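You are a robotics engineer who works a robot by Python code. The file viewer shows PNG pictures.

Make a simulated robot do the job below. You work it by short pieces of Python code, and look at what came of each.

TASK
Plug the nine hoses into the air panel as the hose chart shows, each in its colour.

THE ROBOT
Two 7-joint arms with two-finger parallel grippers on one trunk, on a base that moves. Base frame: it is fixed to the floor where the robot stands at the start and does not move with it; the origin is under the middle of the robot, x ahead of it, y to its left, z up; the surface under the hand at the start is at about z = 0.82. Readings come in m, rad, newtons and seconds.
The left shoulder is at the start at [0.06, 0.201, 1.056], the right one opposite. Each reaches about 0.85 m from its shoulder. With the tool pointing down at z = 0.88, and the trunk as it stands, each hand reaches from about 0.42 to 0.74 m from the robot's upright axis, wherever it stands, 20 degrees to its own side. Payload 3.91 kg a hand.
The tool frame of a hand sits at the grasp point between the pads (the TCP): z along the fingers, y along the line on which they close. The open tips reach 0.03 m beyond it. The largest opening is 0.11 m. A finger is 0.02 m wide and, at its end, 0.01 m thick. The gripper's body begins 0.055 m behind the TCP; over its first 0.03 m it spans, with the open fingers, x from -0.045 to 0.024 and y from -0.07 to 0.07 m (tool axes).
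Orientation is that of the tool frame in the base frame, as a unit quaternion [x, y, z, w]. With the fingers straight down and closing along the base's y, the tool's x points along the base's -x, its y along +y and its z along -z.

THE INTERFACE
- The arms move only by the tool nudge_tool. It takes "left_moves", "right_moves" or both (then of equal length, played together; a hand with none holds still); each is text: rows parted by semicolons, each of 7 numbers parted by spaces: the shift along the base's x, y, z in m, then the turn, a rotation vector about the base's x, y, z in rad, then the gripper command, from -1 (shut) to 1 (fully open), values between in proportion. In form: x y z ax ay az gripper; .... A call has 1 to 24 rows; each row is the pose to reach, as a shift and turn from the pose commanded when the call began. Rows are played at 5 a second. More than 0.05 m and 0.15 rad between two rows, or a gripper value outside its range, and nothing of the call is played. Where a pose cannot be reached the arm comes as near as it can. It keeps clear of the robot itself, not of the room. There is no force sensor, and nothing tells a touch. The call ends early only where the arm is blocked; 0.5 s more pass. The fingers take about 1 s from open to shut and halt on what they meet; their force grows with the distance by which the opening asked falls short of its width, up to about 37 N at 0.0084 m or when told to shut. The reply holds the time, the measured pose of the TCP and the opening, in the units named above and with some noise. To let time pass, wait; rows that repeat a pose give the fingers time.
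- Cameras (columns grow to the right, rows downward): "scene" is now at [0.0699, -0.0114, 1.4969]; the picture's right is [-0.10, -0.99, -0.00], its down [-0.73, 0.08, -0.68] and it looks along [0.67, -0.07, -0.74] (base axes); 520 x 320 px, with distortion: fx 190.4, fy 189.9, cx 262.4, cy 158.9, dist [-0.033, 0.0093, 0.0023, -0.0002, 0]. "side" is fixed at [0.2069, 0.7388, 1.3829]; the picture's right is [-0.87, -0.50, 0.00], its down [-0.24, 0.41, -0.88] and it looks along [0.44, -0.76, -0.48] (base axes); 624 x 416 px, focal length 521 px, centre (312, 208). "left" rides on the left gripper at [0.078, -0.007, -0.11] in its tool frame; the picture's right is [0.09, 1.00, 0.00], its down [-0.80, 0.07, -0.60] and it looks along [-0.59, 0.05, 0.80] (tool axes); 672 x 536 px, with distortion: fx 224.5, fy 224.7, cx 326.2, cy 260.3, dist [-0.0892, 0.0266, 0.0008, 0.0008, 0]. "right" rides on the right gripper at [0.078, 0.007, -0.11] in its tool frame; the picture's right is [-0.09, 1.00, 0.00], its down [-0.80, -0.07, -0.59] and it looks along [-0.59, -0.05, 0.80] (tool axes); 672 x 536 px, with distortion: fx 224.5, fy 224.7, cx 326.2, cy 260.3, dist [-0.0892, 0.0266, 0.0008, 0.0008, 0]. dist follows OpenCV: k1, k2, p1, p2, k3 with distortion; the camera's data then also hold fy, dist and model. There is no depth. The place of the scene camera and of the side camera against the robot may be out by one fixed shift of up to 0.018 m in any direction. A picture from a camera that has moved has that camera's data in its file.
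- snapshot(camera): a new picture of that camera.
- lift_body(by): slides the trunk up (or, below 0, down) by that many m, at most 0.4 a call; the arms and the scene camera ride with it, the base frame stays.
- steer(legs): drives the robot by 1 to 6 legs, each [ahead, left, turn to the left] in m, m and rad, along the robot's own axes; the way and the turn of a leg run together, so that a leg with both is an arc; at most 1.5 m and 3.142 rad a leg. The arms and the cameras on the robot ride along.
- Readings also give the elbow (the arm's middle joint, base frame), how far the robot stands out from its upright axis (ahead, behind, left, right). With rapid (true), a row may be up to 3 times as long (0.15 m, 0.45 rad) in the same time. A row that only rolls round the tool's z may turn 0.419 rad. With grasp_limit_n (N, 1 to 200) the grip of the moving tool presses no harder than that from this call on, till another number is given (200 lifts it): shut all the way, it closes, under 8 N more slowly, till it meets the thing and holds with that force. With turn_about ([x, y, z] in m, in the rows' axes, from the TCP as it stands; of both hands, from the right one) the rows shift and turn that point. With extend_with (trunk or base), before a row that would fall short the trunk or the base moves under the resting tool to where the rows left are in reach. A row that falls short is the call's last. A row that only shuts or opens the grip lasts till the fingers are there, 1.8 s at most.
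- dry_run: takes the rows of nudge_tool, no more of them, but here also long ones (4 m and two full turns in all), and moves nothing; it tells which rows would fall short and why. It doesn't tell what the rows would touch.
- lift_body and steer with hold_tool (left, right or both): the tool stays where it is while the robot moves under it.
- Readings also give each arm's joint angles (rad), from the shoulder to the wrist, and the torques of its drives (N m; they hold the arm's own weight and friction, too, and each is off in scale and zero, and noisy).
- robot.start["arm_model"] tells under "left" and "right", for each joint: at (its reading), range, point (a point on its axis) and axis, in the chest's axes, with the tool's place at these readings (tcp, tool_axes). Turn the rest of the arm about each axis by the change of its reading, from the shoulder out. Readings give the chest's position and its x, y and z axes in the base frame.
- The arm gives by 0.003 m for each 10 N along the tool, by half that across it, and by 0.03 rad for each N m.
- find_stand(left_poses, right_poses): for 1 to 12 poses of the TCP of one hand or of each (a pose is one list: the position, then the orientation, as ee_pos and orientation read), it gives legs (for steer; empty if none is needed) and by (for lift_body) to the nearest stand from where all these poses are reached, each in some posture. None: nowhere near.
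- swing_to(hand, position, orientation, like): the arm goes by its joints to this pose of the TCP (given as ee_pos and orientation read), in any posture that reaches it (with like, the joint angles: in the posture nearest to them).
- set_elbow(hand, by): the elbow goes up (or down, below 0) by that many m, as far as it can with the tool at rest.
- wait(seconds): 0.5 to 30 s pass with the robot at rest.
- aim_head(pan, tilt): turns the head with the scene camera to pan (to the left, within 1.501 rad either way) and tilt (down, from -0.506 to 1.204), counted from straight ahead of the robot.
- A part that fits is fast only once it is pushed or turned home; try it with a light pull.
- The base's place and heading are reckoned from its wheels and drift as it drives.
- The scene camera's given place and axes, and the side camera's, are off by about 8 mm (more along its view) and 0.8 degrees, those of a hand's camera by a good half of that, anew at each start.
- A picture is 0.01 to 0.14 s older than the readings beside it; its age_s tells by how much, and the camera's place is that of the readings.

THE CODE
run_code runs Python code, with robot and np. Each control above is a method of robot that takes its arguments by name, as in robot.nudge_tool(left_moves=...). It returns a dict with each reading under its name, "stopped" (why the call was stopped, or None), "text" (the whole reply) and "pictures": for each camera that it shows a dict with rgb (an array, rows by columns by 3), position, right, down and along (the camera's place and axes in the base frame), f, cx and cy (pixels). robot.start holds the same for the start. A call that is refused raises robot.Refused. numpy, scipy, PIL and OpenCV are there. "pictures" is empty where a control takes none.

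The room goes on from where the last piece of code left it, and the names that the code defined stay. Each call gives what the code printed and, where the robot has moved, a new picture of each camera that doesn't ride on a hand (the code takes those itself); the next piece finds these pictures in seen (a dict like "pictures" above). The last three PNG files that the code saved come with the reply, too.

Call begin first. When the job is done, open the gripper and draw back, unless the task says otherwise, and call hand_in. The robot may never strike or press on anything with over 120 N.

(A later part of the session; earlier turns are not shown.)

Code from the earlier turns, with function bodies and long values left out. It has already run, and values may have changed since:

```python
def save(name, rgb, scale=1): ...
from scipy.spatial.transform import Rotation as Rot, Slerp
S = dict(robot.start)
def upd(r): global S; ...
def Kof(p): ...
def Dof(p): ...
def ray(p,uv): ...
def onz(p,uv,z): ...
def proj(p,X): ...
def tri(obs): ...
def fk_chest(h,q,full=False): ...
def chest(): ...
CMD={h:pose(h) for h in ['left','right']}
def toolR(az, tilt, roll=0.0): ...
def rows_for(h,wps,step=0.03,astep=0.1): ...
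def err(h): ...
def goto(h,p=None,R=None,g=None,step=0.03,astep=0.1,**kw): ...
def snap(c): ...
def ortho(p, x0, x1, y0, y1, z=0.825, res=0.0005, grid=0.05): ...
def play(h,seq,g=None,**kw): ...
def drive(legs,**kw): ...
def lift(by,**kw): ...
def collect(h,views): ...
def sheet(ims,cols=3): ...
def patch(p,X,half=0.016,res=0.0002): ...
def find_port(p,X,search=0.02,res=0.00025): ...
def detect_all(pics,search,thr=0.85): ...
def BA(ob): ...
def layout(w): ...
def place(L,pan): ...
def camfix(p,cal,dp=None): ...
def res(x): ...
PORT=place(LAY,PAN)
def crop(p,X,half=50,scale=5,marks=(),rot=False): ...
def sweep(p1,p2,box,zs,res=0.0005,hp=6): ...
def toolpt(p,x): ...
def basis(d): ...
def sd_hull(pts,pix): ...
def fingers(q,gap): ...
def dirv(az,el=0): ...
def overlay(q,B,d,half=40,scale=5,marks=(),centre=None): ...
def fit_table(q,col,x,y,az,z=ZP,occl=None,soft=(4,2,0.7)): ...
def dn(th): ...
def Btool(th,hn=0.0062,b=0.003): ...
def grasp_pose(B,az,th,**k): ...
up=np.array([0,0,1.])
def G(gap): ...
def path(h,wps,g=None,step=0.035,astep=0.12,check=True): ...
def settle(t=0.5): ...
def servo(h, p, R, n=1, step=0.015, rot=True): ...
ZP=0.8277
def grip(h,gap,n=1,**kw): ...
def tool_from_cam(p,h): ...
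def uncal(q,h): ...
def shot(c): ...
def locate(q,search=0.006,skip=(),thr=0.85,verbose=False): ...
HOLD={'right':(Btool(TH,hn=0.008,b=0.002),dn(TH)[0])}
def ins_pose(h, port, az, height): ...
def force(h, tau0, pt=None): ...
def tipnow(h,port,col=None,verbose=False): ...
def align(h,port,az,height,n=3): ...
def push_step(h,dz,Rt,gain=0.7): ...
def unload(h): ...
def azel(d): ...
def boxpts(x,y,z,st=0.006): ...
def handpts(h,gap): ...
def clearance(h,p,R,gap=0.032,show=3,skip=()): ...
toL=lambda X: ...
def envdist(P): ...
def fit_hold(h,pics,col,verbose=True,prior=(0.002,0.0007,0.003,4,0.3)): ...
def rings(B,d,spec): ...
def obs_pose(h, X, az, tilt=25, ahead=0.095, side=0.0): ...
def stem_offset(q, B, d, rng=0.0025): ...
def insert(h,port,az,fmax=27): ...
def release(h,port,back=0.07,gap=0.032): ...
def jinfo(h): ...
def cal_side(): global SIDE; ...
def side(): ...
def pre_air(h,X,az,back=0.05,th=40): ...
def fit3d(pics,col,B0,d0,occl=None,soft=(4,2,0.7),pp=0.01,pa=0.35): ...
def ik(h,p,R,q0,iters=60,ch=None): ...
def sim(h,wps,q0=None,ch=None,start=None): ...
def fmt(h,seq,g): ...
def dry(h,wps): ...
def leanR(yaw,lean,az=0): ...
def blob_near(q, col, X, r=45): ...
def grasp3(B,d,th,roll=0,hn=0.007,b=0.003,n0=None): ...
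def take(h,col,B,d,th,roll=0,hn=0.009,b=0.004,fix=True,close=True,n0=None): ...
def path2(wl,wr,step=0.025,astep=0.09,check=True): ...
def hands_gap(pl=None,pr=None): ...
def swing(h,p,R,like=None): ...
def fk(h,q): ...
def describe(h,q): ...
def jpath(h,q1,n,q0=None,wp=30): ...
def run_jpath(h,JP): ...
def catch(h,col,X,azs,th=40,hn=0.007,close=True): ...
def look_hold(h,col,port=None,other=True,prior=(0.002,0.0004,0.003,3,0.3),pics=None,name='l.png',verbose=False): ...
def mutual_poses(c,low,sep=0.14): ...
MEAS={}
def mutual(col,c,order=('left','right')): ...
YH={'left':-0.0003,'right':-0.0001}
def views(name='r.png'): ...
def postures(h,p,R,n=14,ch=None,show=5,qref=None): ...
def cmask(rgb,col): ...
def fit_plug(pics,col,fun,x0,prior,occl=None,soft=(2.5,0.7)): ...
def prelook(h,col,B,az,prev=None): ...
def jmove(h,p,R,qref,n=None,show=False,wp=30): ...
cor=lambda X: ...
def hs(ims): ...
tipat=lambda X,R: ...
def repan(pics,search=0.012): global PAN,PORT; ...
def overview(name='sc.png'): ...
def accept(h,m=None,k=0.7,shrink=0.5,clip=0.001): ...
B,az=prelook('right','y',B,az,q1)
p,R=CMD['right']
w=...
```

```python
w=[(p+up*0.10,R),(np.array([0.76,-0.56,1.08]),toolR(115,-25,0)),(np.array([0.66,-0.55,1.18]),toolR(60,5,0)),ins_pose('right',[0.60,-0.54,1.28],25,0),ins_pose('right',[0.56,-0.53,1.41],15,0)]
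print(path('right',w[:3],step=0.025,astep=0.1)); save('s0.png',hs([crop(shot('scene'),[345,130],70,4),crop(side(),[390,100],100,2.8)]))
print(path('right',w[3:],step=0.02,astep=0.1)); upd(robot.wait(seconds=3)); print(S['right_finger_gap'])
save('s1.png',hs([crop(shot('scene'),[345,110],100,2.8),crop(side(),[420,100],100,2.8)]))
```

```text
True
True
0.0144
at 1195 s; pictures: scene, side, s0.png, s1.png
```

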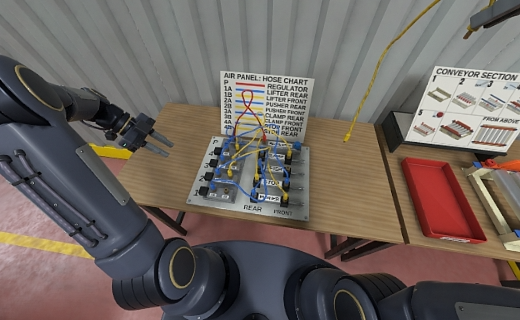

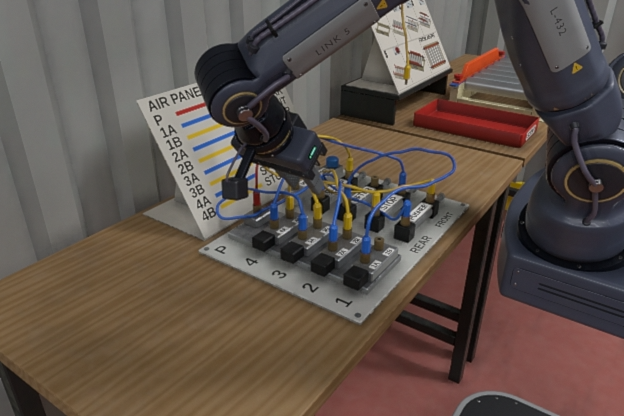

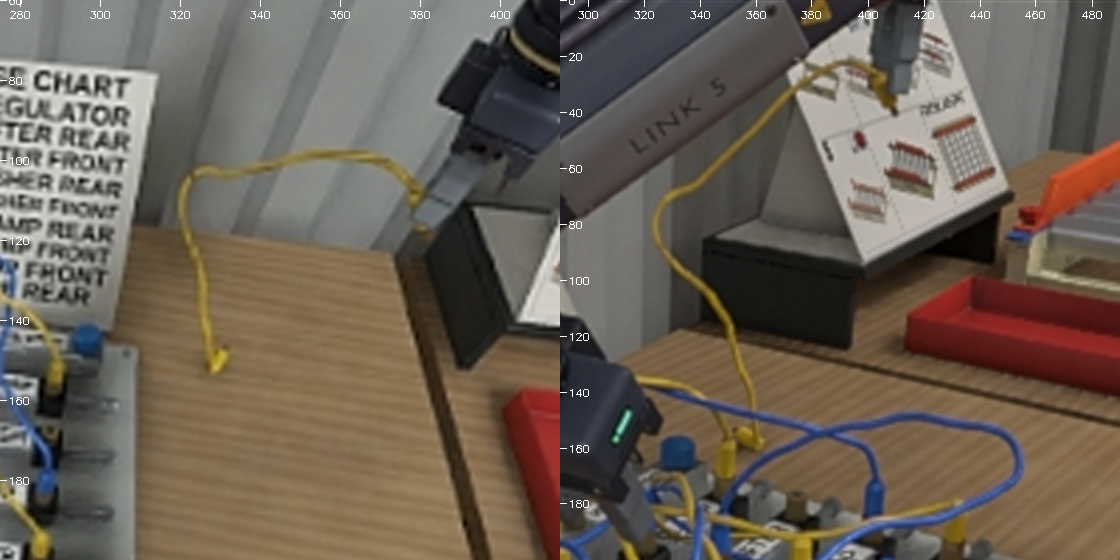

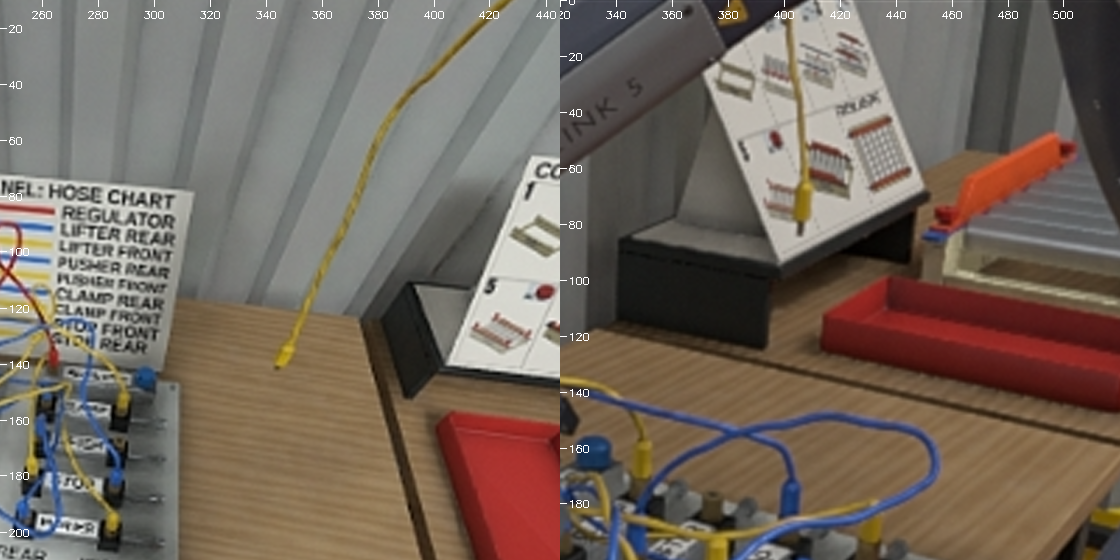

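```python
p,R=CMD['right']; path('right',[(p+[-0.02,0.0,0.025],R)],step=0.01); upd(robot.wait(seconds=2))
qs,qd=shot('scene'),side()
X0=np.array([0.6,-0.5,1.05]); print(proj(qs,X0),proj(qd,X0))
save('s1.png',hs([crop(qs,[350,125],40,7),crop(qd,[410,60],40,7)]))
X,rs=tri([(qs,blob_near(qs,'y',X0,25)),(qd,blob_near(qd,'y',X0,35))]); print(X,rs)
for az_ in (-75,-45):
    sim('left',[(np.array([0.52,-0.15,1.16]),toolR(-70,40)),pre_air('left',X+up*0.05,az_,0.07),pre_air('left',X,az_,0.07),pre_air('left',X,az_,0.0)])
```

```text
[[361.782  150.9375]] [[418.7748  83.2504]]
[ 0.6003 -0.4387  1.1131] [array([0., 2.]), array([-1.9, -2.1])]
[-0.48  0.07 -0.25  2.05  0.37  0.71 -1.2 ] err 0.0001 margin 0.60
[-0.72  0.56 -0.15  1.54  0.32  0.7  -0.87] err 0.0001 margin 1.11
[-0.66  0.62 -0.1   1.63  0.37  0.57 -0.96] err 0.0000 margin 1.02
[-0.74  0.79 -0.13  1.4   0.35  0.61 -0.85] err 0.0001 margin 1.25
[-0.48  0.07 -0.25  2.05  0.37  0.71 -1.2 ] err 0.0001 margin 0.60
[-1.18  0.56 -0.43  1.68 -0.15  0.5   0.17] err 0.0000 margin 0.97
[-1.15  0.63 -0.43  1.77 -0.14  0.34  0.18] err 0.0000 margin 0.88
[-1.04  0.8  -0.35  1.5  -0.1   0.43  0.14] err 0.0002 margin 1.16
at 1198 s; pictures: scene, side, s1.png
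```

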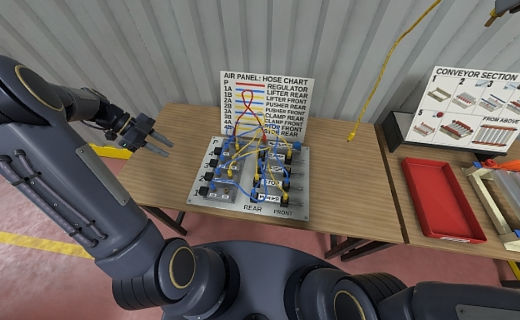

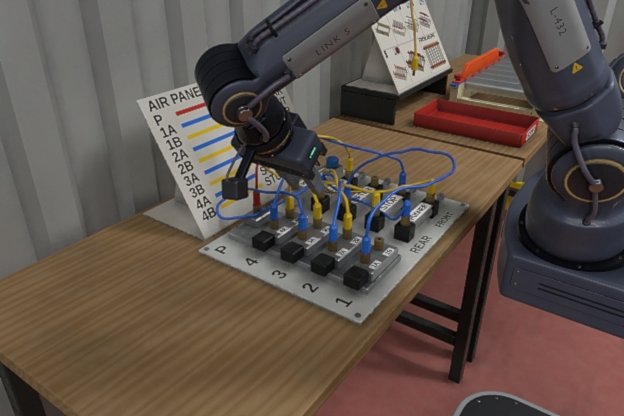

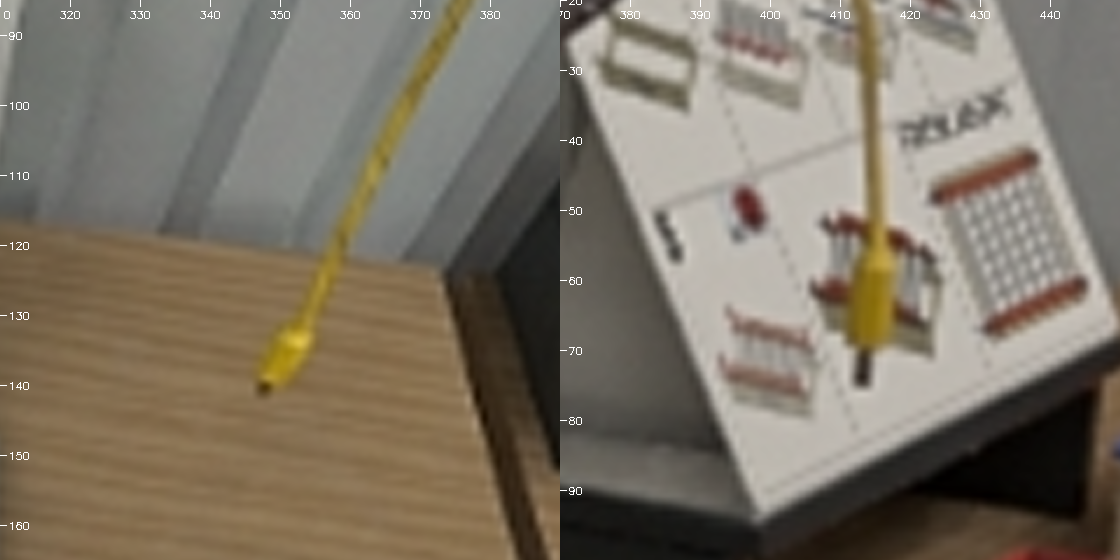

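```python
print(path('left',[(np.array([0.54,0.05,1.16]),toolR(-88,40)),(np.array([0.56,-0.2,1.16]),toolR(-85,40))],g=G(0.09)))
print(catch('left','y',X,(-90,-55),close=False))
```

```text
True
[ 0.6029 -0.4585  1.102 ] [array([-0. , -0.2]), array([-0. ,  0.2])]
plug [ 0.6032 -0.4592  1.1022] az -72.3 el -77.0 rms 0.226
last fix y,d mm [-0.4 -1. ] yaw 4.6 rms 0.25
poor fit, not closing
False
at 1208 s; pictures: scene, side, l2.png, l.png
```

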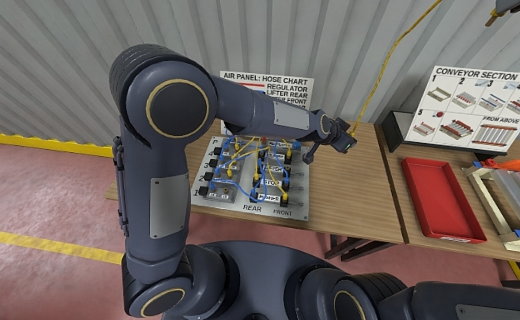

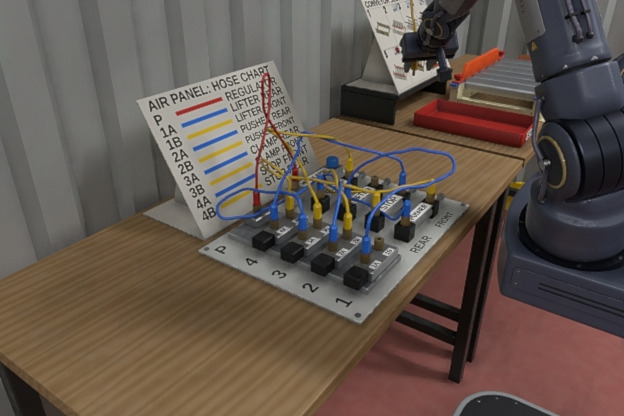

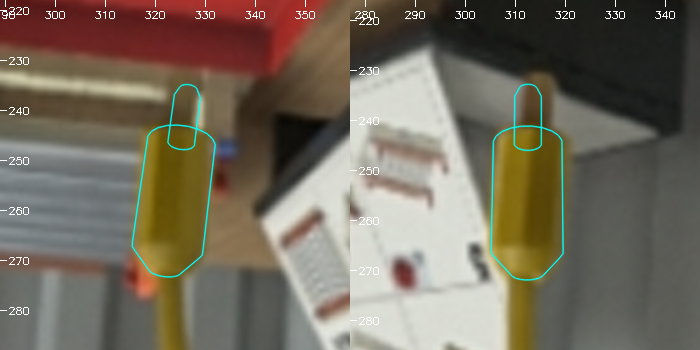

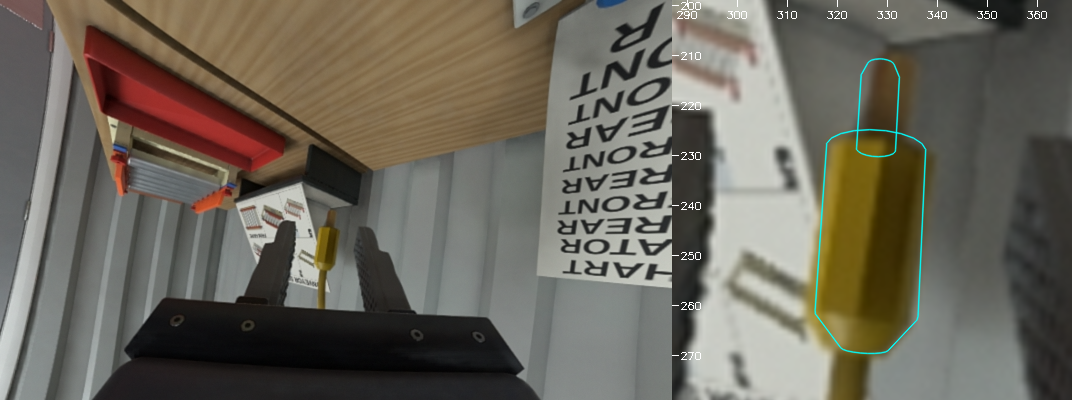

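```python
X=np.array([0.603,-0.459,1.102])
p,R=CMD['left']; path('left',[(p-dirv(-55)*0.05,R)],g=G(0.09),step=0.015)
pics=[]
for az_ in (-105,-70,-35):
    print(path('left',[pre_air('left',X,az_,0.05)],g=G(0.09))); upd(robot.wait(seconds=1)); pics.append(shot('left'))
X,rs=tri([(q,blob_near(q,'y',X)) for q in pics]); print(X,rs)
B,d=fit3d(pics,'y',X,[0,0,-1]); save('l2.png',np.hstack([overlay(q,B,d,32,6) for q in pics]))
```

```text
True
True
True
[ 0.6029 -0.4597  1.1012] [array([-0.3, -0.2]), array([ 0.4, -0.4]), array([-0.4,  0.6])]
plug [ 0.603  -0.4599  1.102 ] az -56.3 el -87.4 rms 0.246
at 1218 s; pictures: scene, side, l2.png
```

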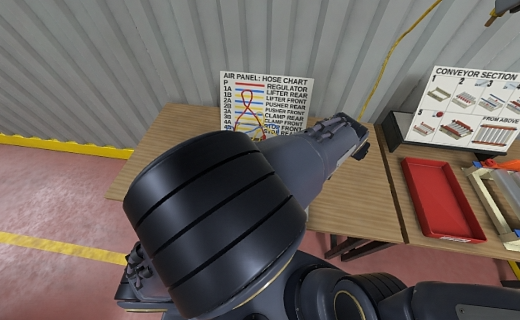

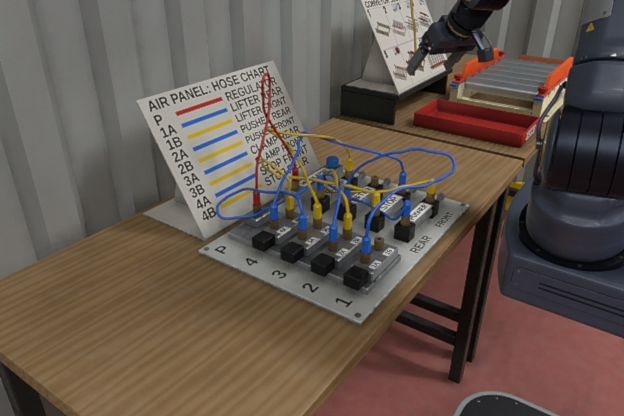

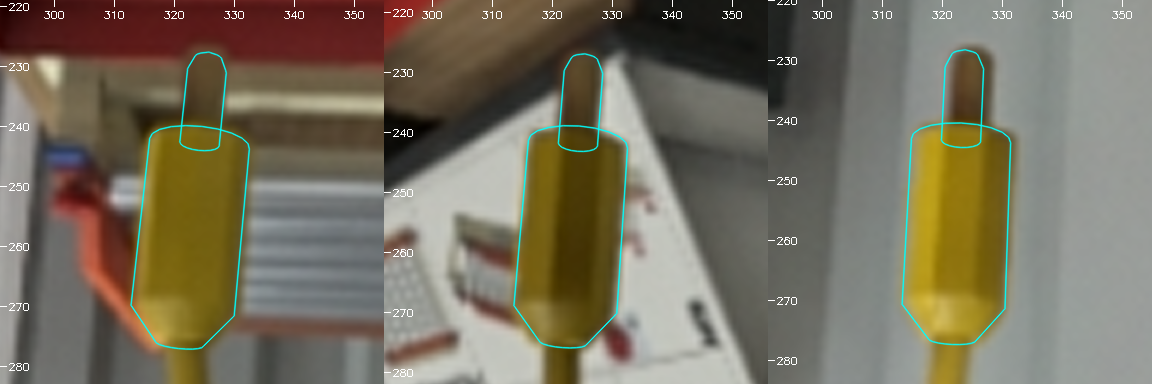

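```python
n0=-dirv(-60); gp,gR=grasp3(B,d,40,0,0.007,0.004,n0)
print(path('left',[(gp+n0*0.04,gR)],g=G(0.036)))
print(take('left','y',B,d,40,hn=0.007,n0=n0,fix=False,close=False)); settle()
q=shot('left'); Bt,dt=HOLD['left']
save('l.png',np.hstack([q['rgb'][:400],overlay(q,toolpt(q,Bt),q['tR'].apply(dt),40,5)]))
```

```text
True
True
at 1222 s; pictures: scene, side, l.png
```

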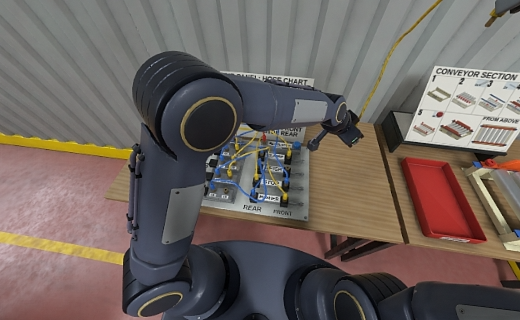

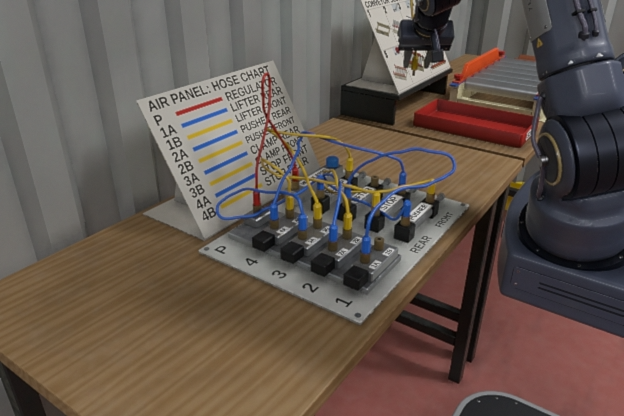

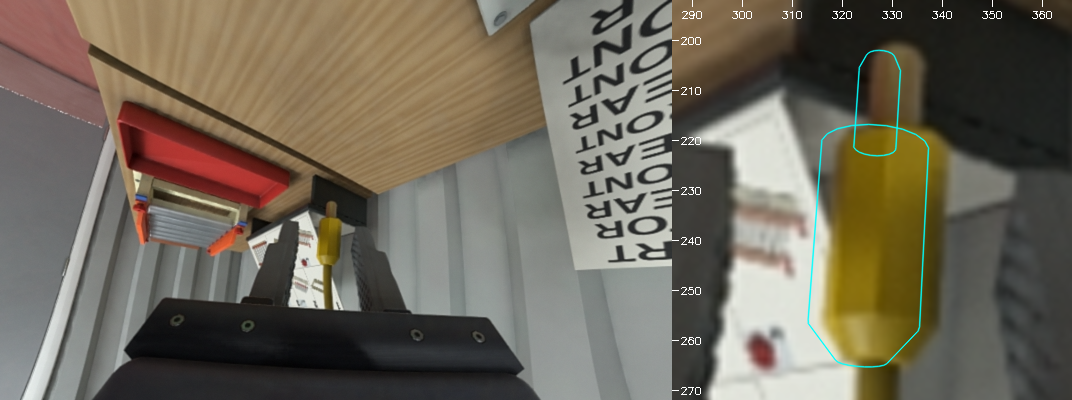

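```python
q=shot('left'); Bt,dt=HOLD['left']; Bw,dw=toolpt(q,Bt),q['tR'].apply(dt); ey=q['tR'].apply([0,1.,0])
w_,e=fit_plug([q],'y',lambda w:(Bw+ey*w[0]+dw*w[1],dw),[0,0],[0.004,0.004],occl=[fingers(q,q['gap'])]); print(w_*1000,e)
p,R=CMD['left']; goto('left',p+ey*w_[0]); settle()
g=grip('left',0,2); q=shot('left'); print('gap',g)
Bt,dt=fit_hold('left',[q],'y',prior=(0.0002,0.0007,0.004,0.3,0.1)); HOLD['left']=(Bt,dt)
save('l.png',np.hstack([q['rgb'][:400],overlay(q,toolpt(q,Bt),q['tR'].apply(dt),40,5)]))
```

```text
[2.385  0.2969] 0.1910342549047243
gap 0.014
hold change n,y,d (mm) [-0.04  0.81  0.6 ] pitch,yaw [-0. -0.] rms 0.254
at 1224 s; pictures: scene, side, l.png
```

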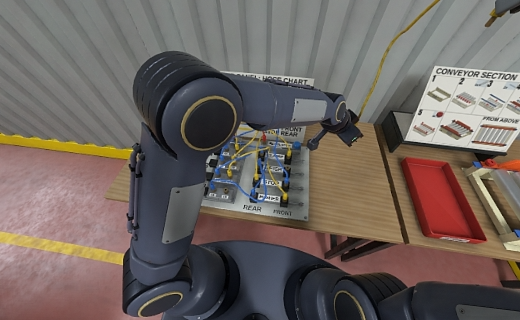

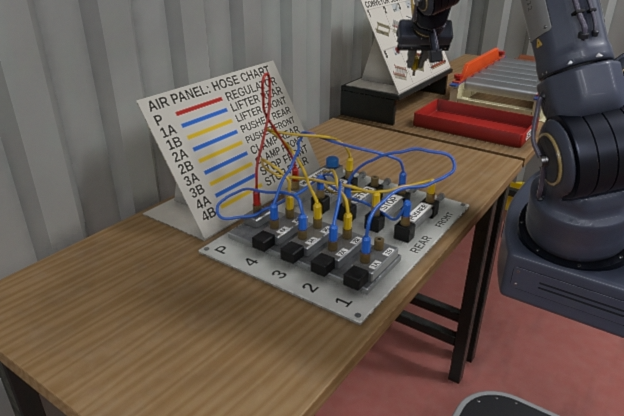

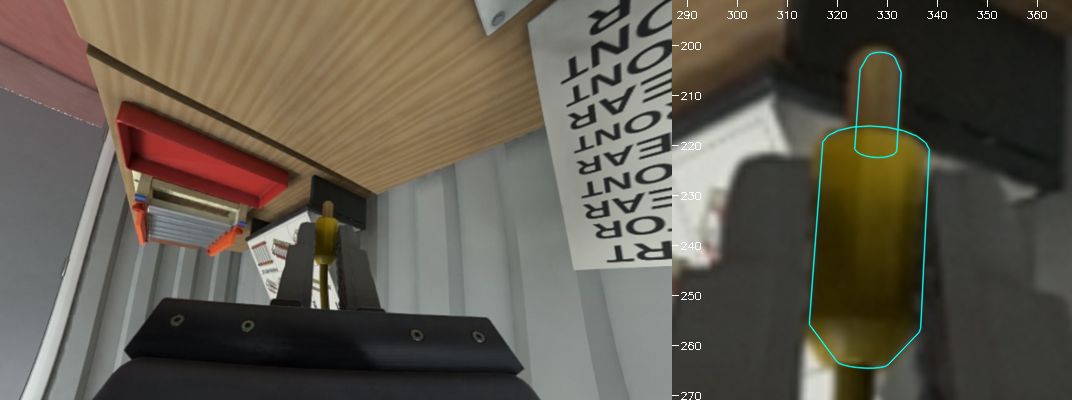

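```python
c=np.array([0.57,-0.19,1.15]); a_,b_=mutual_poses(c,'left')
mid_l=ins_pose('left',[0.59,-0.27,1.13],-55,0); mid_r=ins_pose('right',[0.55,-0.50,1.32],25,0)
sim('left',[mid_l,a_]); sim('right',[mid_r,b_]); print(hands_gap(mid_l,mid_r),hands_gap(a_,b_))
print(path2([mid_l],[mid_r]))
print(mutual('y',c)); print(MEAS)
```

```text
[-0.79  0.33 -0.33  1.83  0.17  0.52 -0.58] err 0.0001 margin 0.82
[-0.7  -0.02 -0.46  2.    0.05  0.65 -0.65] err 0.0000 margin 0.66
[-0.19 -0.11 -0.15  1.42  0.    1.24 -0.6 ] err 0.0001 margin 0.77
[-0.39  0.11  0.1   1.81 -0.09  0.73 -0.36] err 0.0000 margin 0.84
0.21504113820197357 0.08354549954747939
True
hold change n,y,d (mm) [ 2.52  0.01 -1.44] pitch,yaw [ 1.2 -0.1] rms 0.277
left stem offsets (n,y) own/other mm [[-0.07, -1.1], [-0.09, 0.04]]
hold change n,y,d (mm) [-0.18  0.26 -0.94] pitch,yaw [-1.5  0. ] rms 0.253
right stem offsets (n,y) own/other mm [[0.02, -1.1], [-0.75, -0.27]]
True
{'left': (array([-0.0007,  0.0008,  0.0263]), array([ 0.658 , -0.0012,  0.753 ]), [array([-0.0001, -0.0011]), array([-0.0001,  0.    ])]), 'right': (array([-0.0034,  0.0009,  0.028 ]), array([0.6231, 0.0004, 0.7821]), [array([ 0.    , -0.0011]), array([-0.0008, -0.0003])])}
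at 1232 s; pictures: scene, side, l.png, r.png
```

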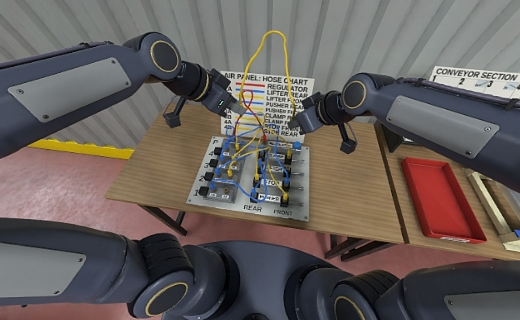

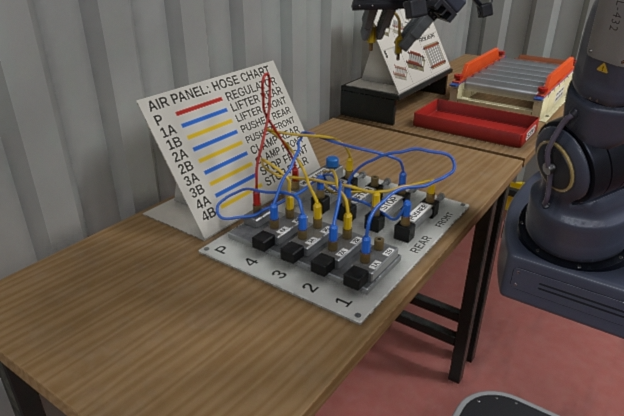

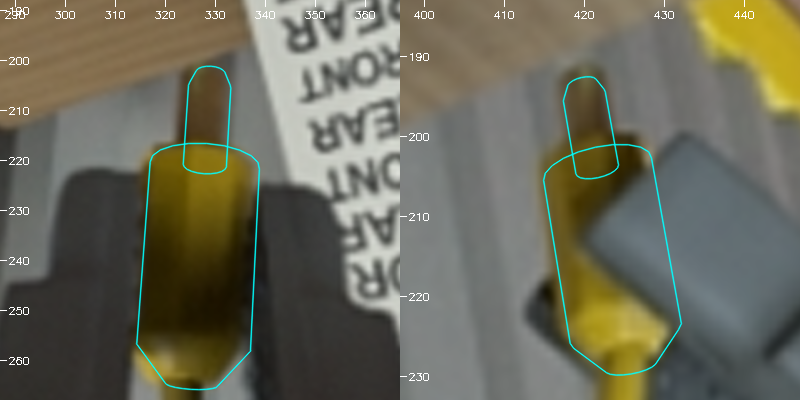

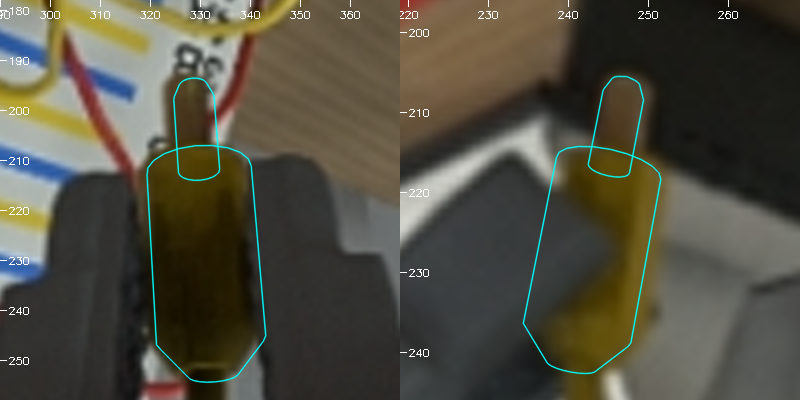

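```python
accept('left'); accept('right'); print(HOLD,YH)
cp,cR=chest()
for back in (0.0,0.06,0.10,0.14):
    ch=(cp-cR[:,0]*back,cR)
    for az in (-35,-15):
        print(back,az)
        sim('left',[ins_pose('left',PORT['1B']-dirv(az)*0.07,az,0.10),ins_pose('left',PORT['1B']-dirv(az)*0.07,az,0.01),ins_pose('left','1B',az,-0.015)],ch=ch,start=(CMD['left'][0]-cR[:,0]*back,CMD['left'][1]))
for az in (-45,-35,-25,-15,-5):
    print(az,clearance('left',*ins_pose('left','1B',az,-0.015),gap=0.03,show=4))
```

```text
{'right': (array([-0.0041, -0.0001,  0.0285]), array([0.6331, 0.    , 0.7741])), 'left': (array([-0.0006, -0.0003,  0.0262]), array([0.6502, 0.    , 0.7597]))} {'left': -0.0003, 'right': -0.0001}
0.0 -35
[-0.64 -0.36 -1.02  2.65 -0.18  0.14 -0.91] err 0.0088 margin 0.00
[-1.67 -0.57 -2.32  2.65 -0.16 -0.35 -1.3 ] err 0.0189 margin 0.00
[-1.97 -0.86 -2.31  2.55  0.34 -0.58 -1.66] err 0.0000 margin 0.10
0.0 -15
[ 0.92 -0.41  0.75  2.65 -1.01 -0.23  0.66] err 0.1104 margin 0.00
[ 2.25 -1.39  1.95  2.65 -0.55 -1.54  0.66] err 0.1303 margin 0.00
[ 2.25 -1.4   2.02  2.63 -0.49 -1.29  0.8 ] err 0.0070 margin 0.00
0.06 -35
[-1.31 -0.19 -1.61  2.51  0.65  0.09 -1.63] err 0.0001 margin 0.14
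[-1.78 -0.68 -2.2   2.53  0.43 -0.34 -1.75] err 0.0001 margin 0.13
[-2.03 -0.94 -2.22  2.37  0.65 -0.55 -1.93] err 0.0000 margin 0.22
0.06 -15
[ 0.01  0.02  0.    2.65 -2.61  0.29  2.25] err 0.0074 margin 0.00
[ 0.72  0.66  0.54  2.65 -2.86  0.88  2.18] err 0.0165 margin 0.00
[ 0.74  0.85  0.66  2.45 -2.7   0.86  1.95] err 0.0001 margin 0.16
0.1 -35
[-0.35  0.15 -0.71  2.4   1.4   0.33 -2.26] err 0.0001 margin 0.25
[-0.31  0.68 -0.88  2.41  2.04  0.81 -2.87] err 0.0001 margin 0.13
[-0.44  0.91 -0.85  2.24  2.17  0.83 -2.71] err 0.0000 margin 0.29
0.1 -15
[-0.03  0.12 -0.05  2.54 -2.59  0.27  2.23] err 0.0001 margin 0.11
[ 0.61  0.62  0.47  2.56 -2.83  0.75  2.2 ] err 0.0001 margin 0.04
[ 0.62  0.81  0.56  2.32 -2.66  0.73  1.98] err 0.0000 margin 0.20
0.14 -35
[-0.09  0.23 -0.4   2.28  1.31  0.29 -2.13] err 0.0002 margin 0.37
[-0.12  0.61 -0.59  2.29  2.03  0.59 -2.86] err 0.0001 margin 0.14
[-0.28  0.82 -0.63  2.11  2.12  0.62 -2.72] err 0.0000 margin 0.28
0.14 -15
[-1.    0.45 -1.15  2.42 -0.86 -0.31  0.65] err 0.0001 margin 0.24
[-0.72  0.94 -1.01  2.43 -0.62 -0.8   0.58] err 0.0001 margin 0.22
[-0.65  1.04 -0.91  2.19 -0.62 -0.69  0.68] err 0.0002 margin 0.47
-45 [(-1.6, 'finger', '1A'), (7.0, 'finger', '1B'), (22.9, 'finger', 'valves'), (36.7, 'finger', '2B')]
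-35 [(1.6, 'finger', '1A'), (7.0, 'finger', '1B'), (22.9, 'finger', 'valves'), (40.5, 'finger', '2B')]
-25 [(5.2, 'finger', '1A'), (7.0, 'finger', '1B'), (22.9, 'finger', 'valves'), (44.7, 'finger', '2B')]
-15 [(7.0, 'finger', '1B'), (7.6, 'finger', '1A'), (22.9, 'finger', 'valves'), (47.9, 'finger', '2B')]
-5 [(7.0, 'finger', '1B'), (10.4, 'finger', '1A'), (22.9, 'finger', 'valves'), (50.8, 'finger', '2B')]
at 1232 s; pictures: none, as the robot has not moved
```

```python
az=80; Pr=PORT['LIFTER_F']-dirv(85)*0.04
wl=[ins_pose('left',[0.56,-0.09,1.14],-55,0)]; wr=[ins_pose('right',Pr,az,0.16)]
sim('right',wr+[ins_pose('right',Pr,az,0.015),ins_pose('right','LIFTER_F',az,0.01),ins_pose('right','LIFTER_F',az,-0.015)]); sim('left',wl)
for P_,hh in [(Pr,0.015),('LIFTER_F',0.005),('LIFTER_F',-0.015)]:
    print('   ',clearance('right',*ins_pose('right',P_,az,hh),gap=0.03 if hh<0 else 0.015))
print(path2(wl,wr)); views(); overview()
```

```text
[ 0.13  0.51  0.19  1.66  0.3   0.93 -1.63] err 0.0001 margin 1.00
[ 0.25  0.8   0.2   1.72  0.33  0.63 -1.87] err 0.0001 margin 0.94
[ 0.17  0.85  0.21  1.72  0.35  0.56 -1.82] err 0.0000 margin 0.93
[ 0.19  0.91  0.21  1.71  0.35  0.52 -1.85] err 0.0000 margin 0.94
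[-0.6  -0.04 -0.51  2.    0.23  0.73 -1.01] err 0.0000 margin 0.65
    [(51.2, 'finger', 'LIFTER_F'), (52.9, 'finger', 'STOP_F'), (54.1, 'finger', 'CLAMP_F')]
    [(23.2, 'finger', 'LIFTER_F'), (39.3, 'finger', 'STOP_F'), (41.0, 'finger', 'CLAMP_F')]
    [(8.8, 'finger', 'LIFTER_F'), (21.6, 'finger', 'cyl'), (26.7, 'finger', 'STOP_F')]
True
at 1235 s; pictures: scene, side, r.png, sc.png
```

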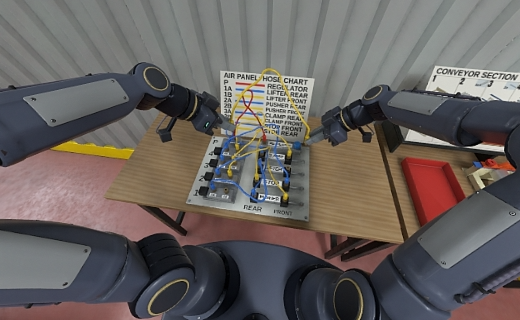

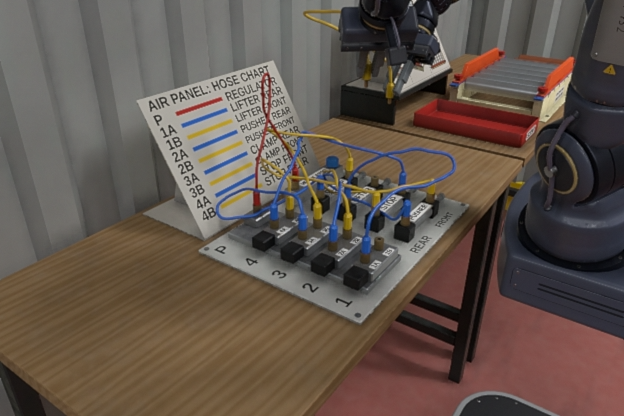

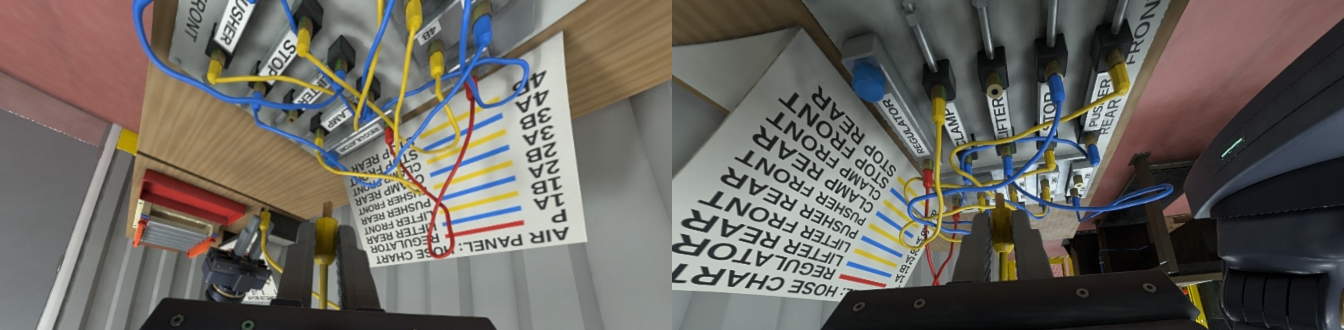

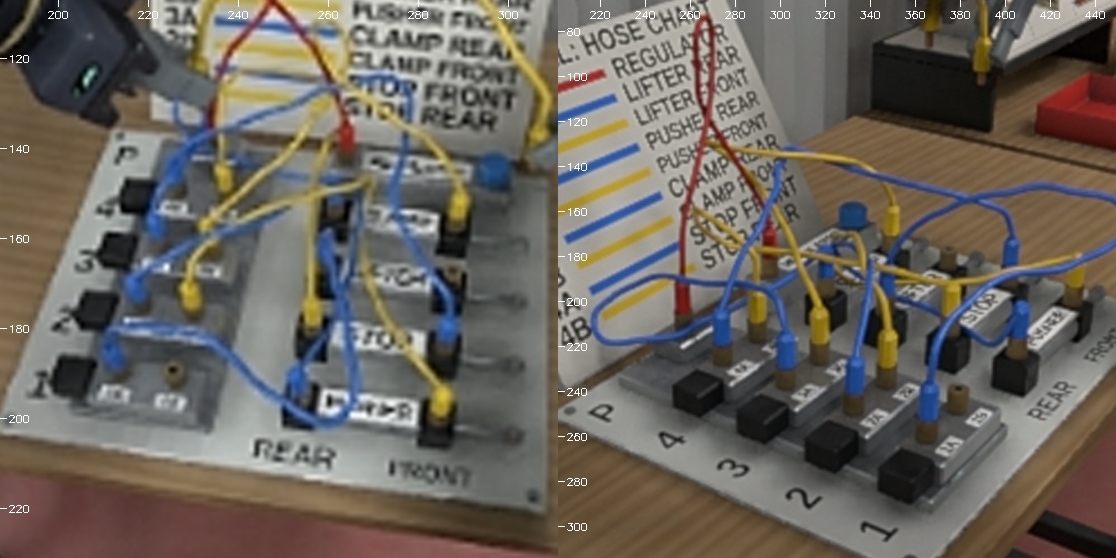

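```python
az=83
print(path2([ins_pose('left',[0.55,-0.11,1.11],-55,0)],[ins_pose('right',Pr,az,0.04)]))
tau0=np.array(S['right_joint torques'])
print(path('right',[ins_pose('right',PORT['LIFTER_F']-dirv(85)*0.02,az,0.015),ins_pose('right','LIFTER_F',az,0.010)],step=0.015)); settle(); print(S['right_joint angles'],force('right',tau0))
q,e,ks=tipnow('right','LIFTER_F',verbose=True); print(e*1000,ks)
Bt,dt=HOLD['right']
save('r.png',np.hstack([q['rgb'][:400],overlay(q,toolpt(q,Bt),q['tR'].apply(dt),50,4,[PORT['LIFTER_F']])])); overview()
```

```text
True
True
[0.171, 0.85, 0.215, 1.695, 0.305, 0.618, -1.813] [ 0.0248 -0.2459 -0.0745]
locate right ['LIFTER_F'] dp [-0.6  0.2  0.2] [0.01 0.01 0.  ] rms 0.02
[-1.7929 -0.2516 11.0055] ['LIFTER_F']
at 1238 s; pictures: scene, side, r.png, sc.png
```

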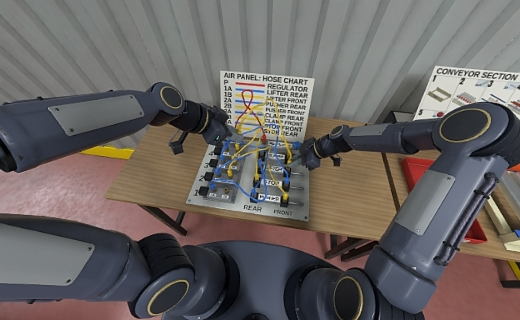

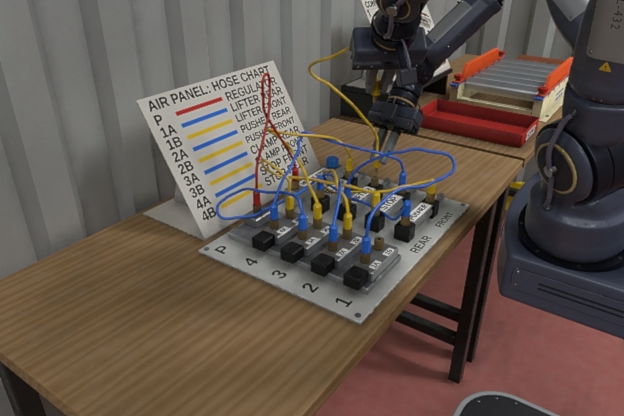

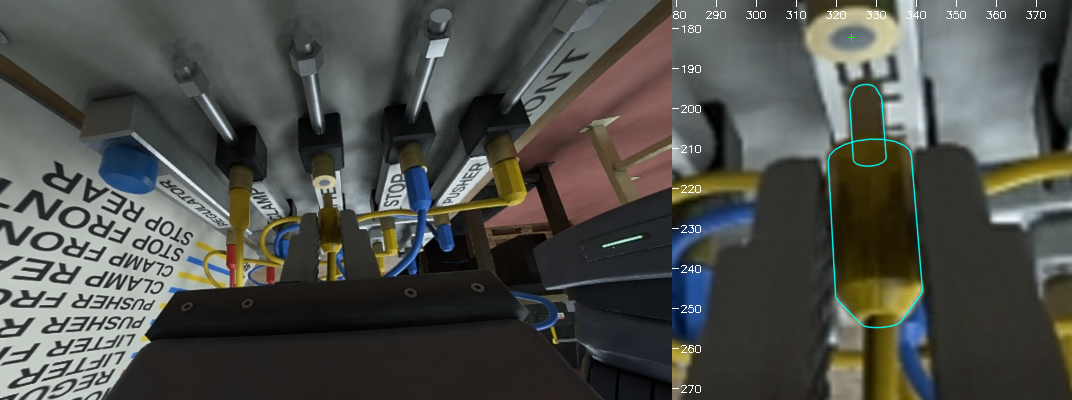

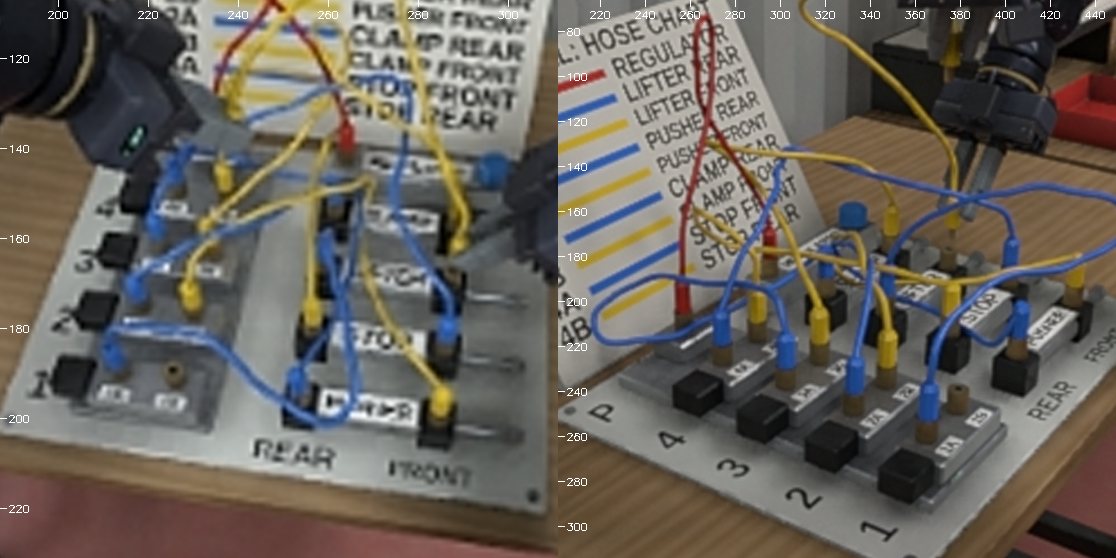

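```python
ok=insert('right','LIFTER_F',83)
if ok: print(release('right','LIFTER_F',back=0.07,gap=0.03))
```

```text
tip error mm [-1.5  -0.68  1.05] 0 ports
tip error mm [ 0.48 -0.44 -0.2 ] 0 ports
tip error mm [-0.78  0.19  0.35] 0 ports
-0.2,0.6,-1.7/1N 0.3,1.4,-3.4/1N -0.2,1.1,-4.8/4N 0.3,1.0,-7.3/3N -0.3,1.3,-7.8/5N -0.2,0.6,-9.2/8N 0.3,1.7,-10.4/11N 0.6,1.4,-14.0/12N 0.5,0.3,-15.1/15N 0.3,0.8,-14.6/20N | ports 0 gap 0.0144 ok True
pull 6.4 N: depth -15.1 -> -15.0
True
at 1251 s; pictures: scene, side, l.png, r.png
```

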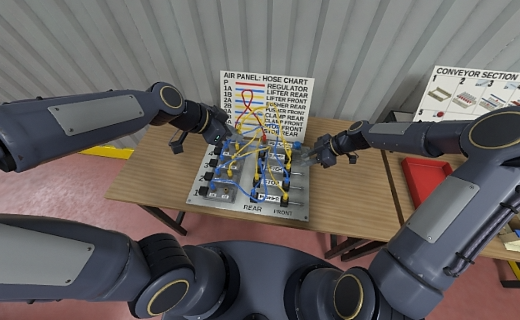

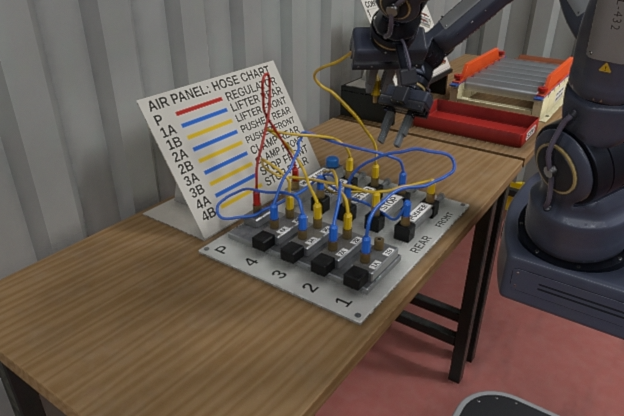

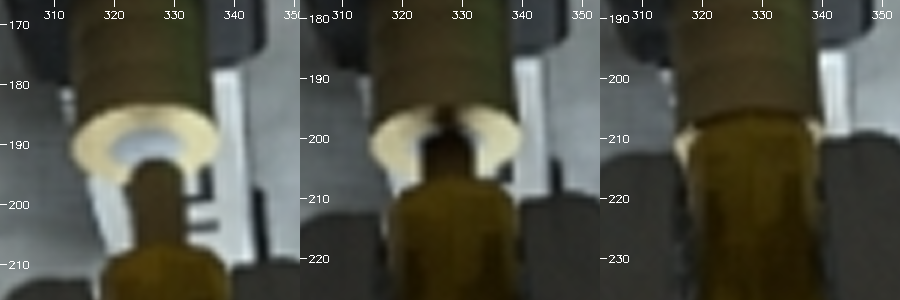

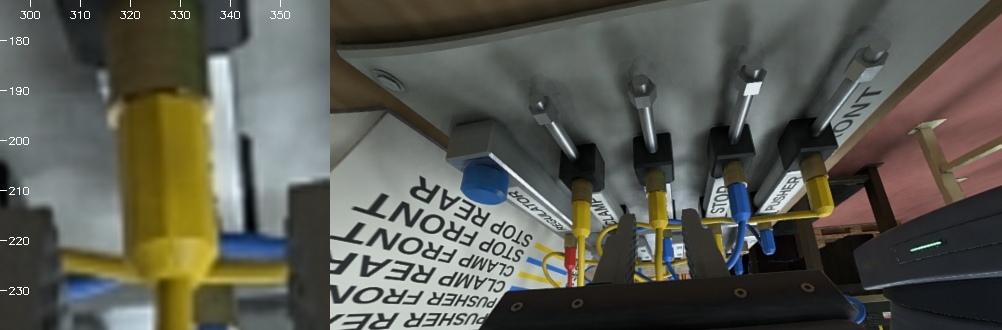

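```python
p,R=CMD['right']; print(path('right',[(p+[0,-0.04,0.05],R),(p+[-0.03,-0.08,0.17],R)]))
cp,cR=chest(); print(cp, S['left_joint angles'])
def simq(h,wps,q,ch,start):
    pp,Rp=start; out=[]
    for p,R in wps:
        p=np.array(p,float); rv=(R*Rp.inv()).as_rotvec(); n=max(1,int(max(np.linalg.norm(p-pp)/0.03,np.linalg.norm(rv)/0.15)))
        for i in range(1,n+1):
            q,e,m=ik(h,pp+(p-pp)*i/n,Rot.from_rotvec(rv*i/n)*Rp,q,25,ch); out.append((q,e,m))
        pp,Rp=p,R
    return out
for dz in (0,-0.075):
  for back in (0.16,0.22,0.28):
    for lat in (0,0.1):
        q=np.array(S['left_joint angles'])
        for k in range(1,6):
            ch=(cp+(-cR[:,0]*back+cR[:,1]*lat+up*dz)*k/5,cR); q,e0,m=ik('left',*CMD['left'],q,25,ch)
        az=-20
        o=simq('left',[ins_pose('left',PORT['1B']-dirv(az)*0.07,az,0.12),ins_pose('left',PORT['1B']-dirv(az)*0.07,az,0.01),ins_pose('left','1B',az,0.01),ins_pose('left','1B',az,-0.015)],q,ch,CMD['left'])
        print(dz,back,lat,'e0 %.3f'%e0,np.round(o[-1][0],2),'minq6 %.2f margin %.2f err %.4f'%(min(abs(t[0][5]) for t in o),min(t[2] for t in o),max(t[1] for t in o)))
```

```text
True
[ 0.1194 -0.196   1.1321] [-0.595, -0.016, -0.48, 2.11, 0.276, 0.604, -1.035]
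0 0.16 0 e0 0.000 [ 0.4   0.77  0.32  2.1   0.4  -0.44 -1.06] minq6 0.06 margin 0.31 err 0.0002
0 0.16 0.1 e0 0.000 [-0.3   0.87 -0.17  2.07  0.28 -0.45 -0.45] minq6 0.01 margin 0.32 err 0.0001
0 0.22 0 e0 0.000 [ 0.37  0.85  0.34  1.89  0.66 -0.33 -1.33] minq6 0.04 margin 0.51 err 0.0001
0 0.22 0.1 e0 0.000 [-0.19  0.92 -0.07  1.86  0.49 -0.33 -0.74] minq6 0.04 margin 0.52 err 0.0001
0 0.28 0 e0 0.000 [ 0.23  0.91  0.2   1.65  0.94 -0.18 -1.54] minq6 0.00 margin 0.73 err 0.0002
0 0.28 0.1 e0 0.000 [-0.2   1.   -0.12  1.62  0.69 -0.17 -0.94] minq6 0.06 margin 0.74 err 0.0001
-0.075 0.16 0 e0 0.000 [-0.09  0.52 -0.17  2.12 -0.01 -0.18 -0.41] minq6 0.03 margin 0.32 err 0.0001
-0.075 0.16 0.1 e0 0.000 [-0.7   0.72 -0.56  2.09 -0.14 -0.21  0.13] minq6 0.06 margin 0.33 err 0.0002
-0.075 0.22 0 e0 0.000 [ 0.01  0.62 -0.05  1.9   0.65 -0.08 -1.09] minq6 0.00 margin 0.52 err 0.0001
-0.075 0.22 0.1 e0 0.000 [-0.49  0.76 -0.37  1.88  0.29 -0.1  -0.4 ] minq6 0.02 margin 0.53 err 0.0000
-0.075 0.28 0 e0 0.000 [-0.14  0.75 -0.25  1.67  0.83  0.08 -1.18] minq6 0.00 margin 0.73 err 0.0002
-0.075 0.28 0.1 e0 0.000 [-0.45  0.87 -0.39  1.64  0.53  0.04 -0.63] minq6 0.03 margin 0.74 err 0.0001
at 1253 s; pictures: scene, side
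```

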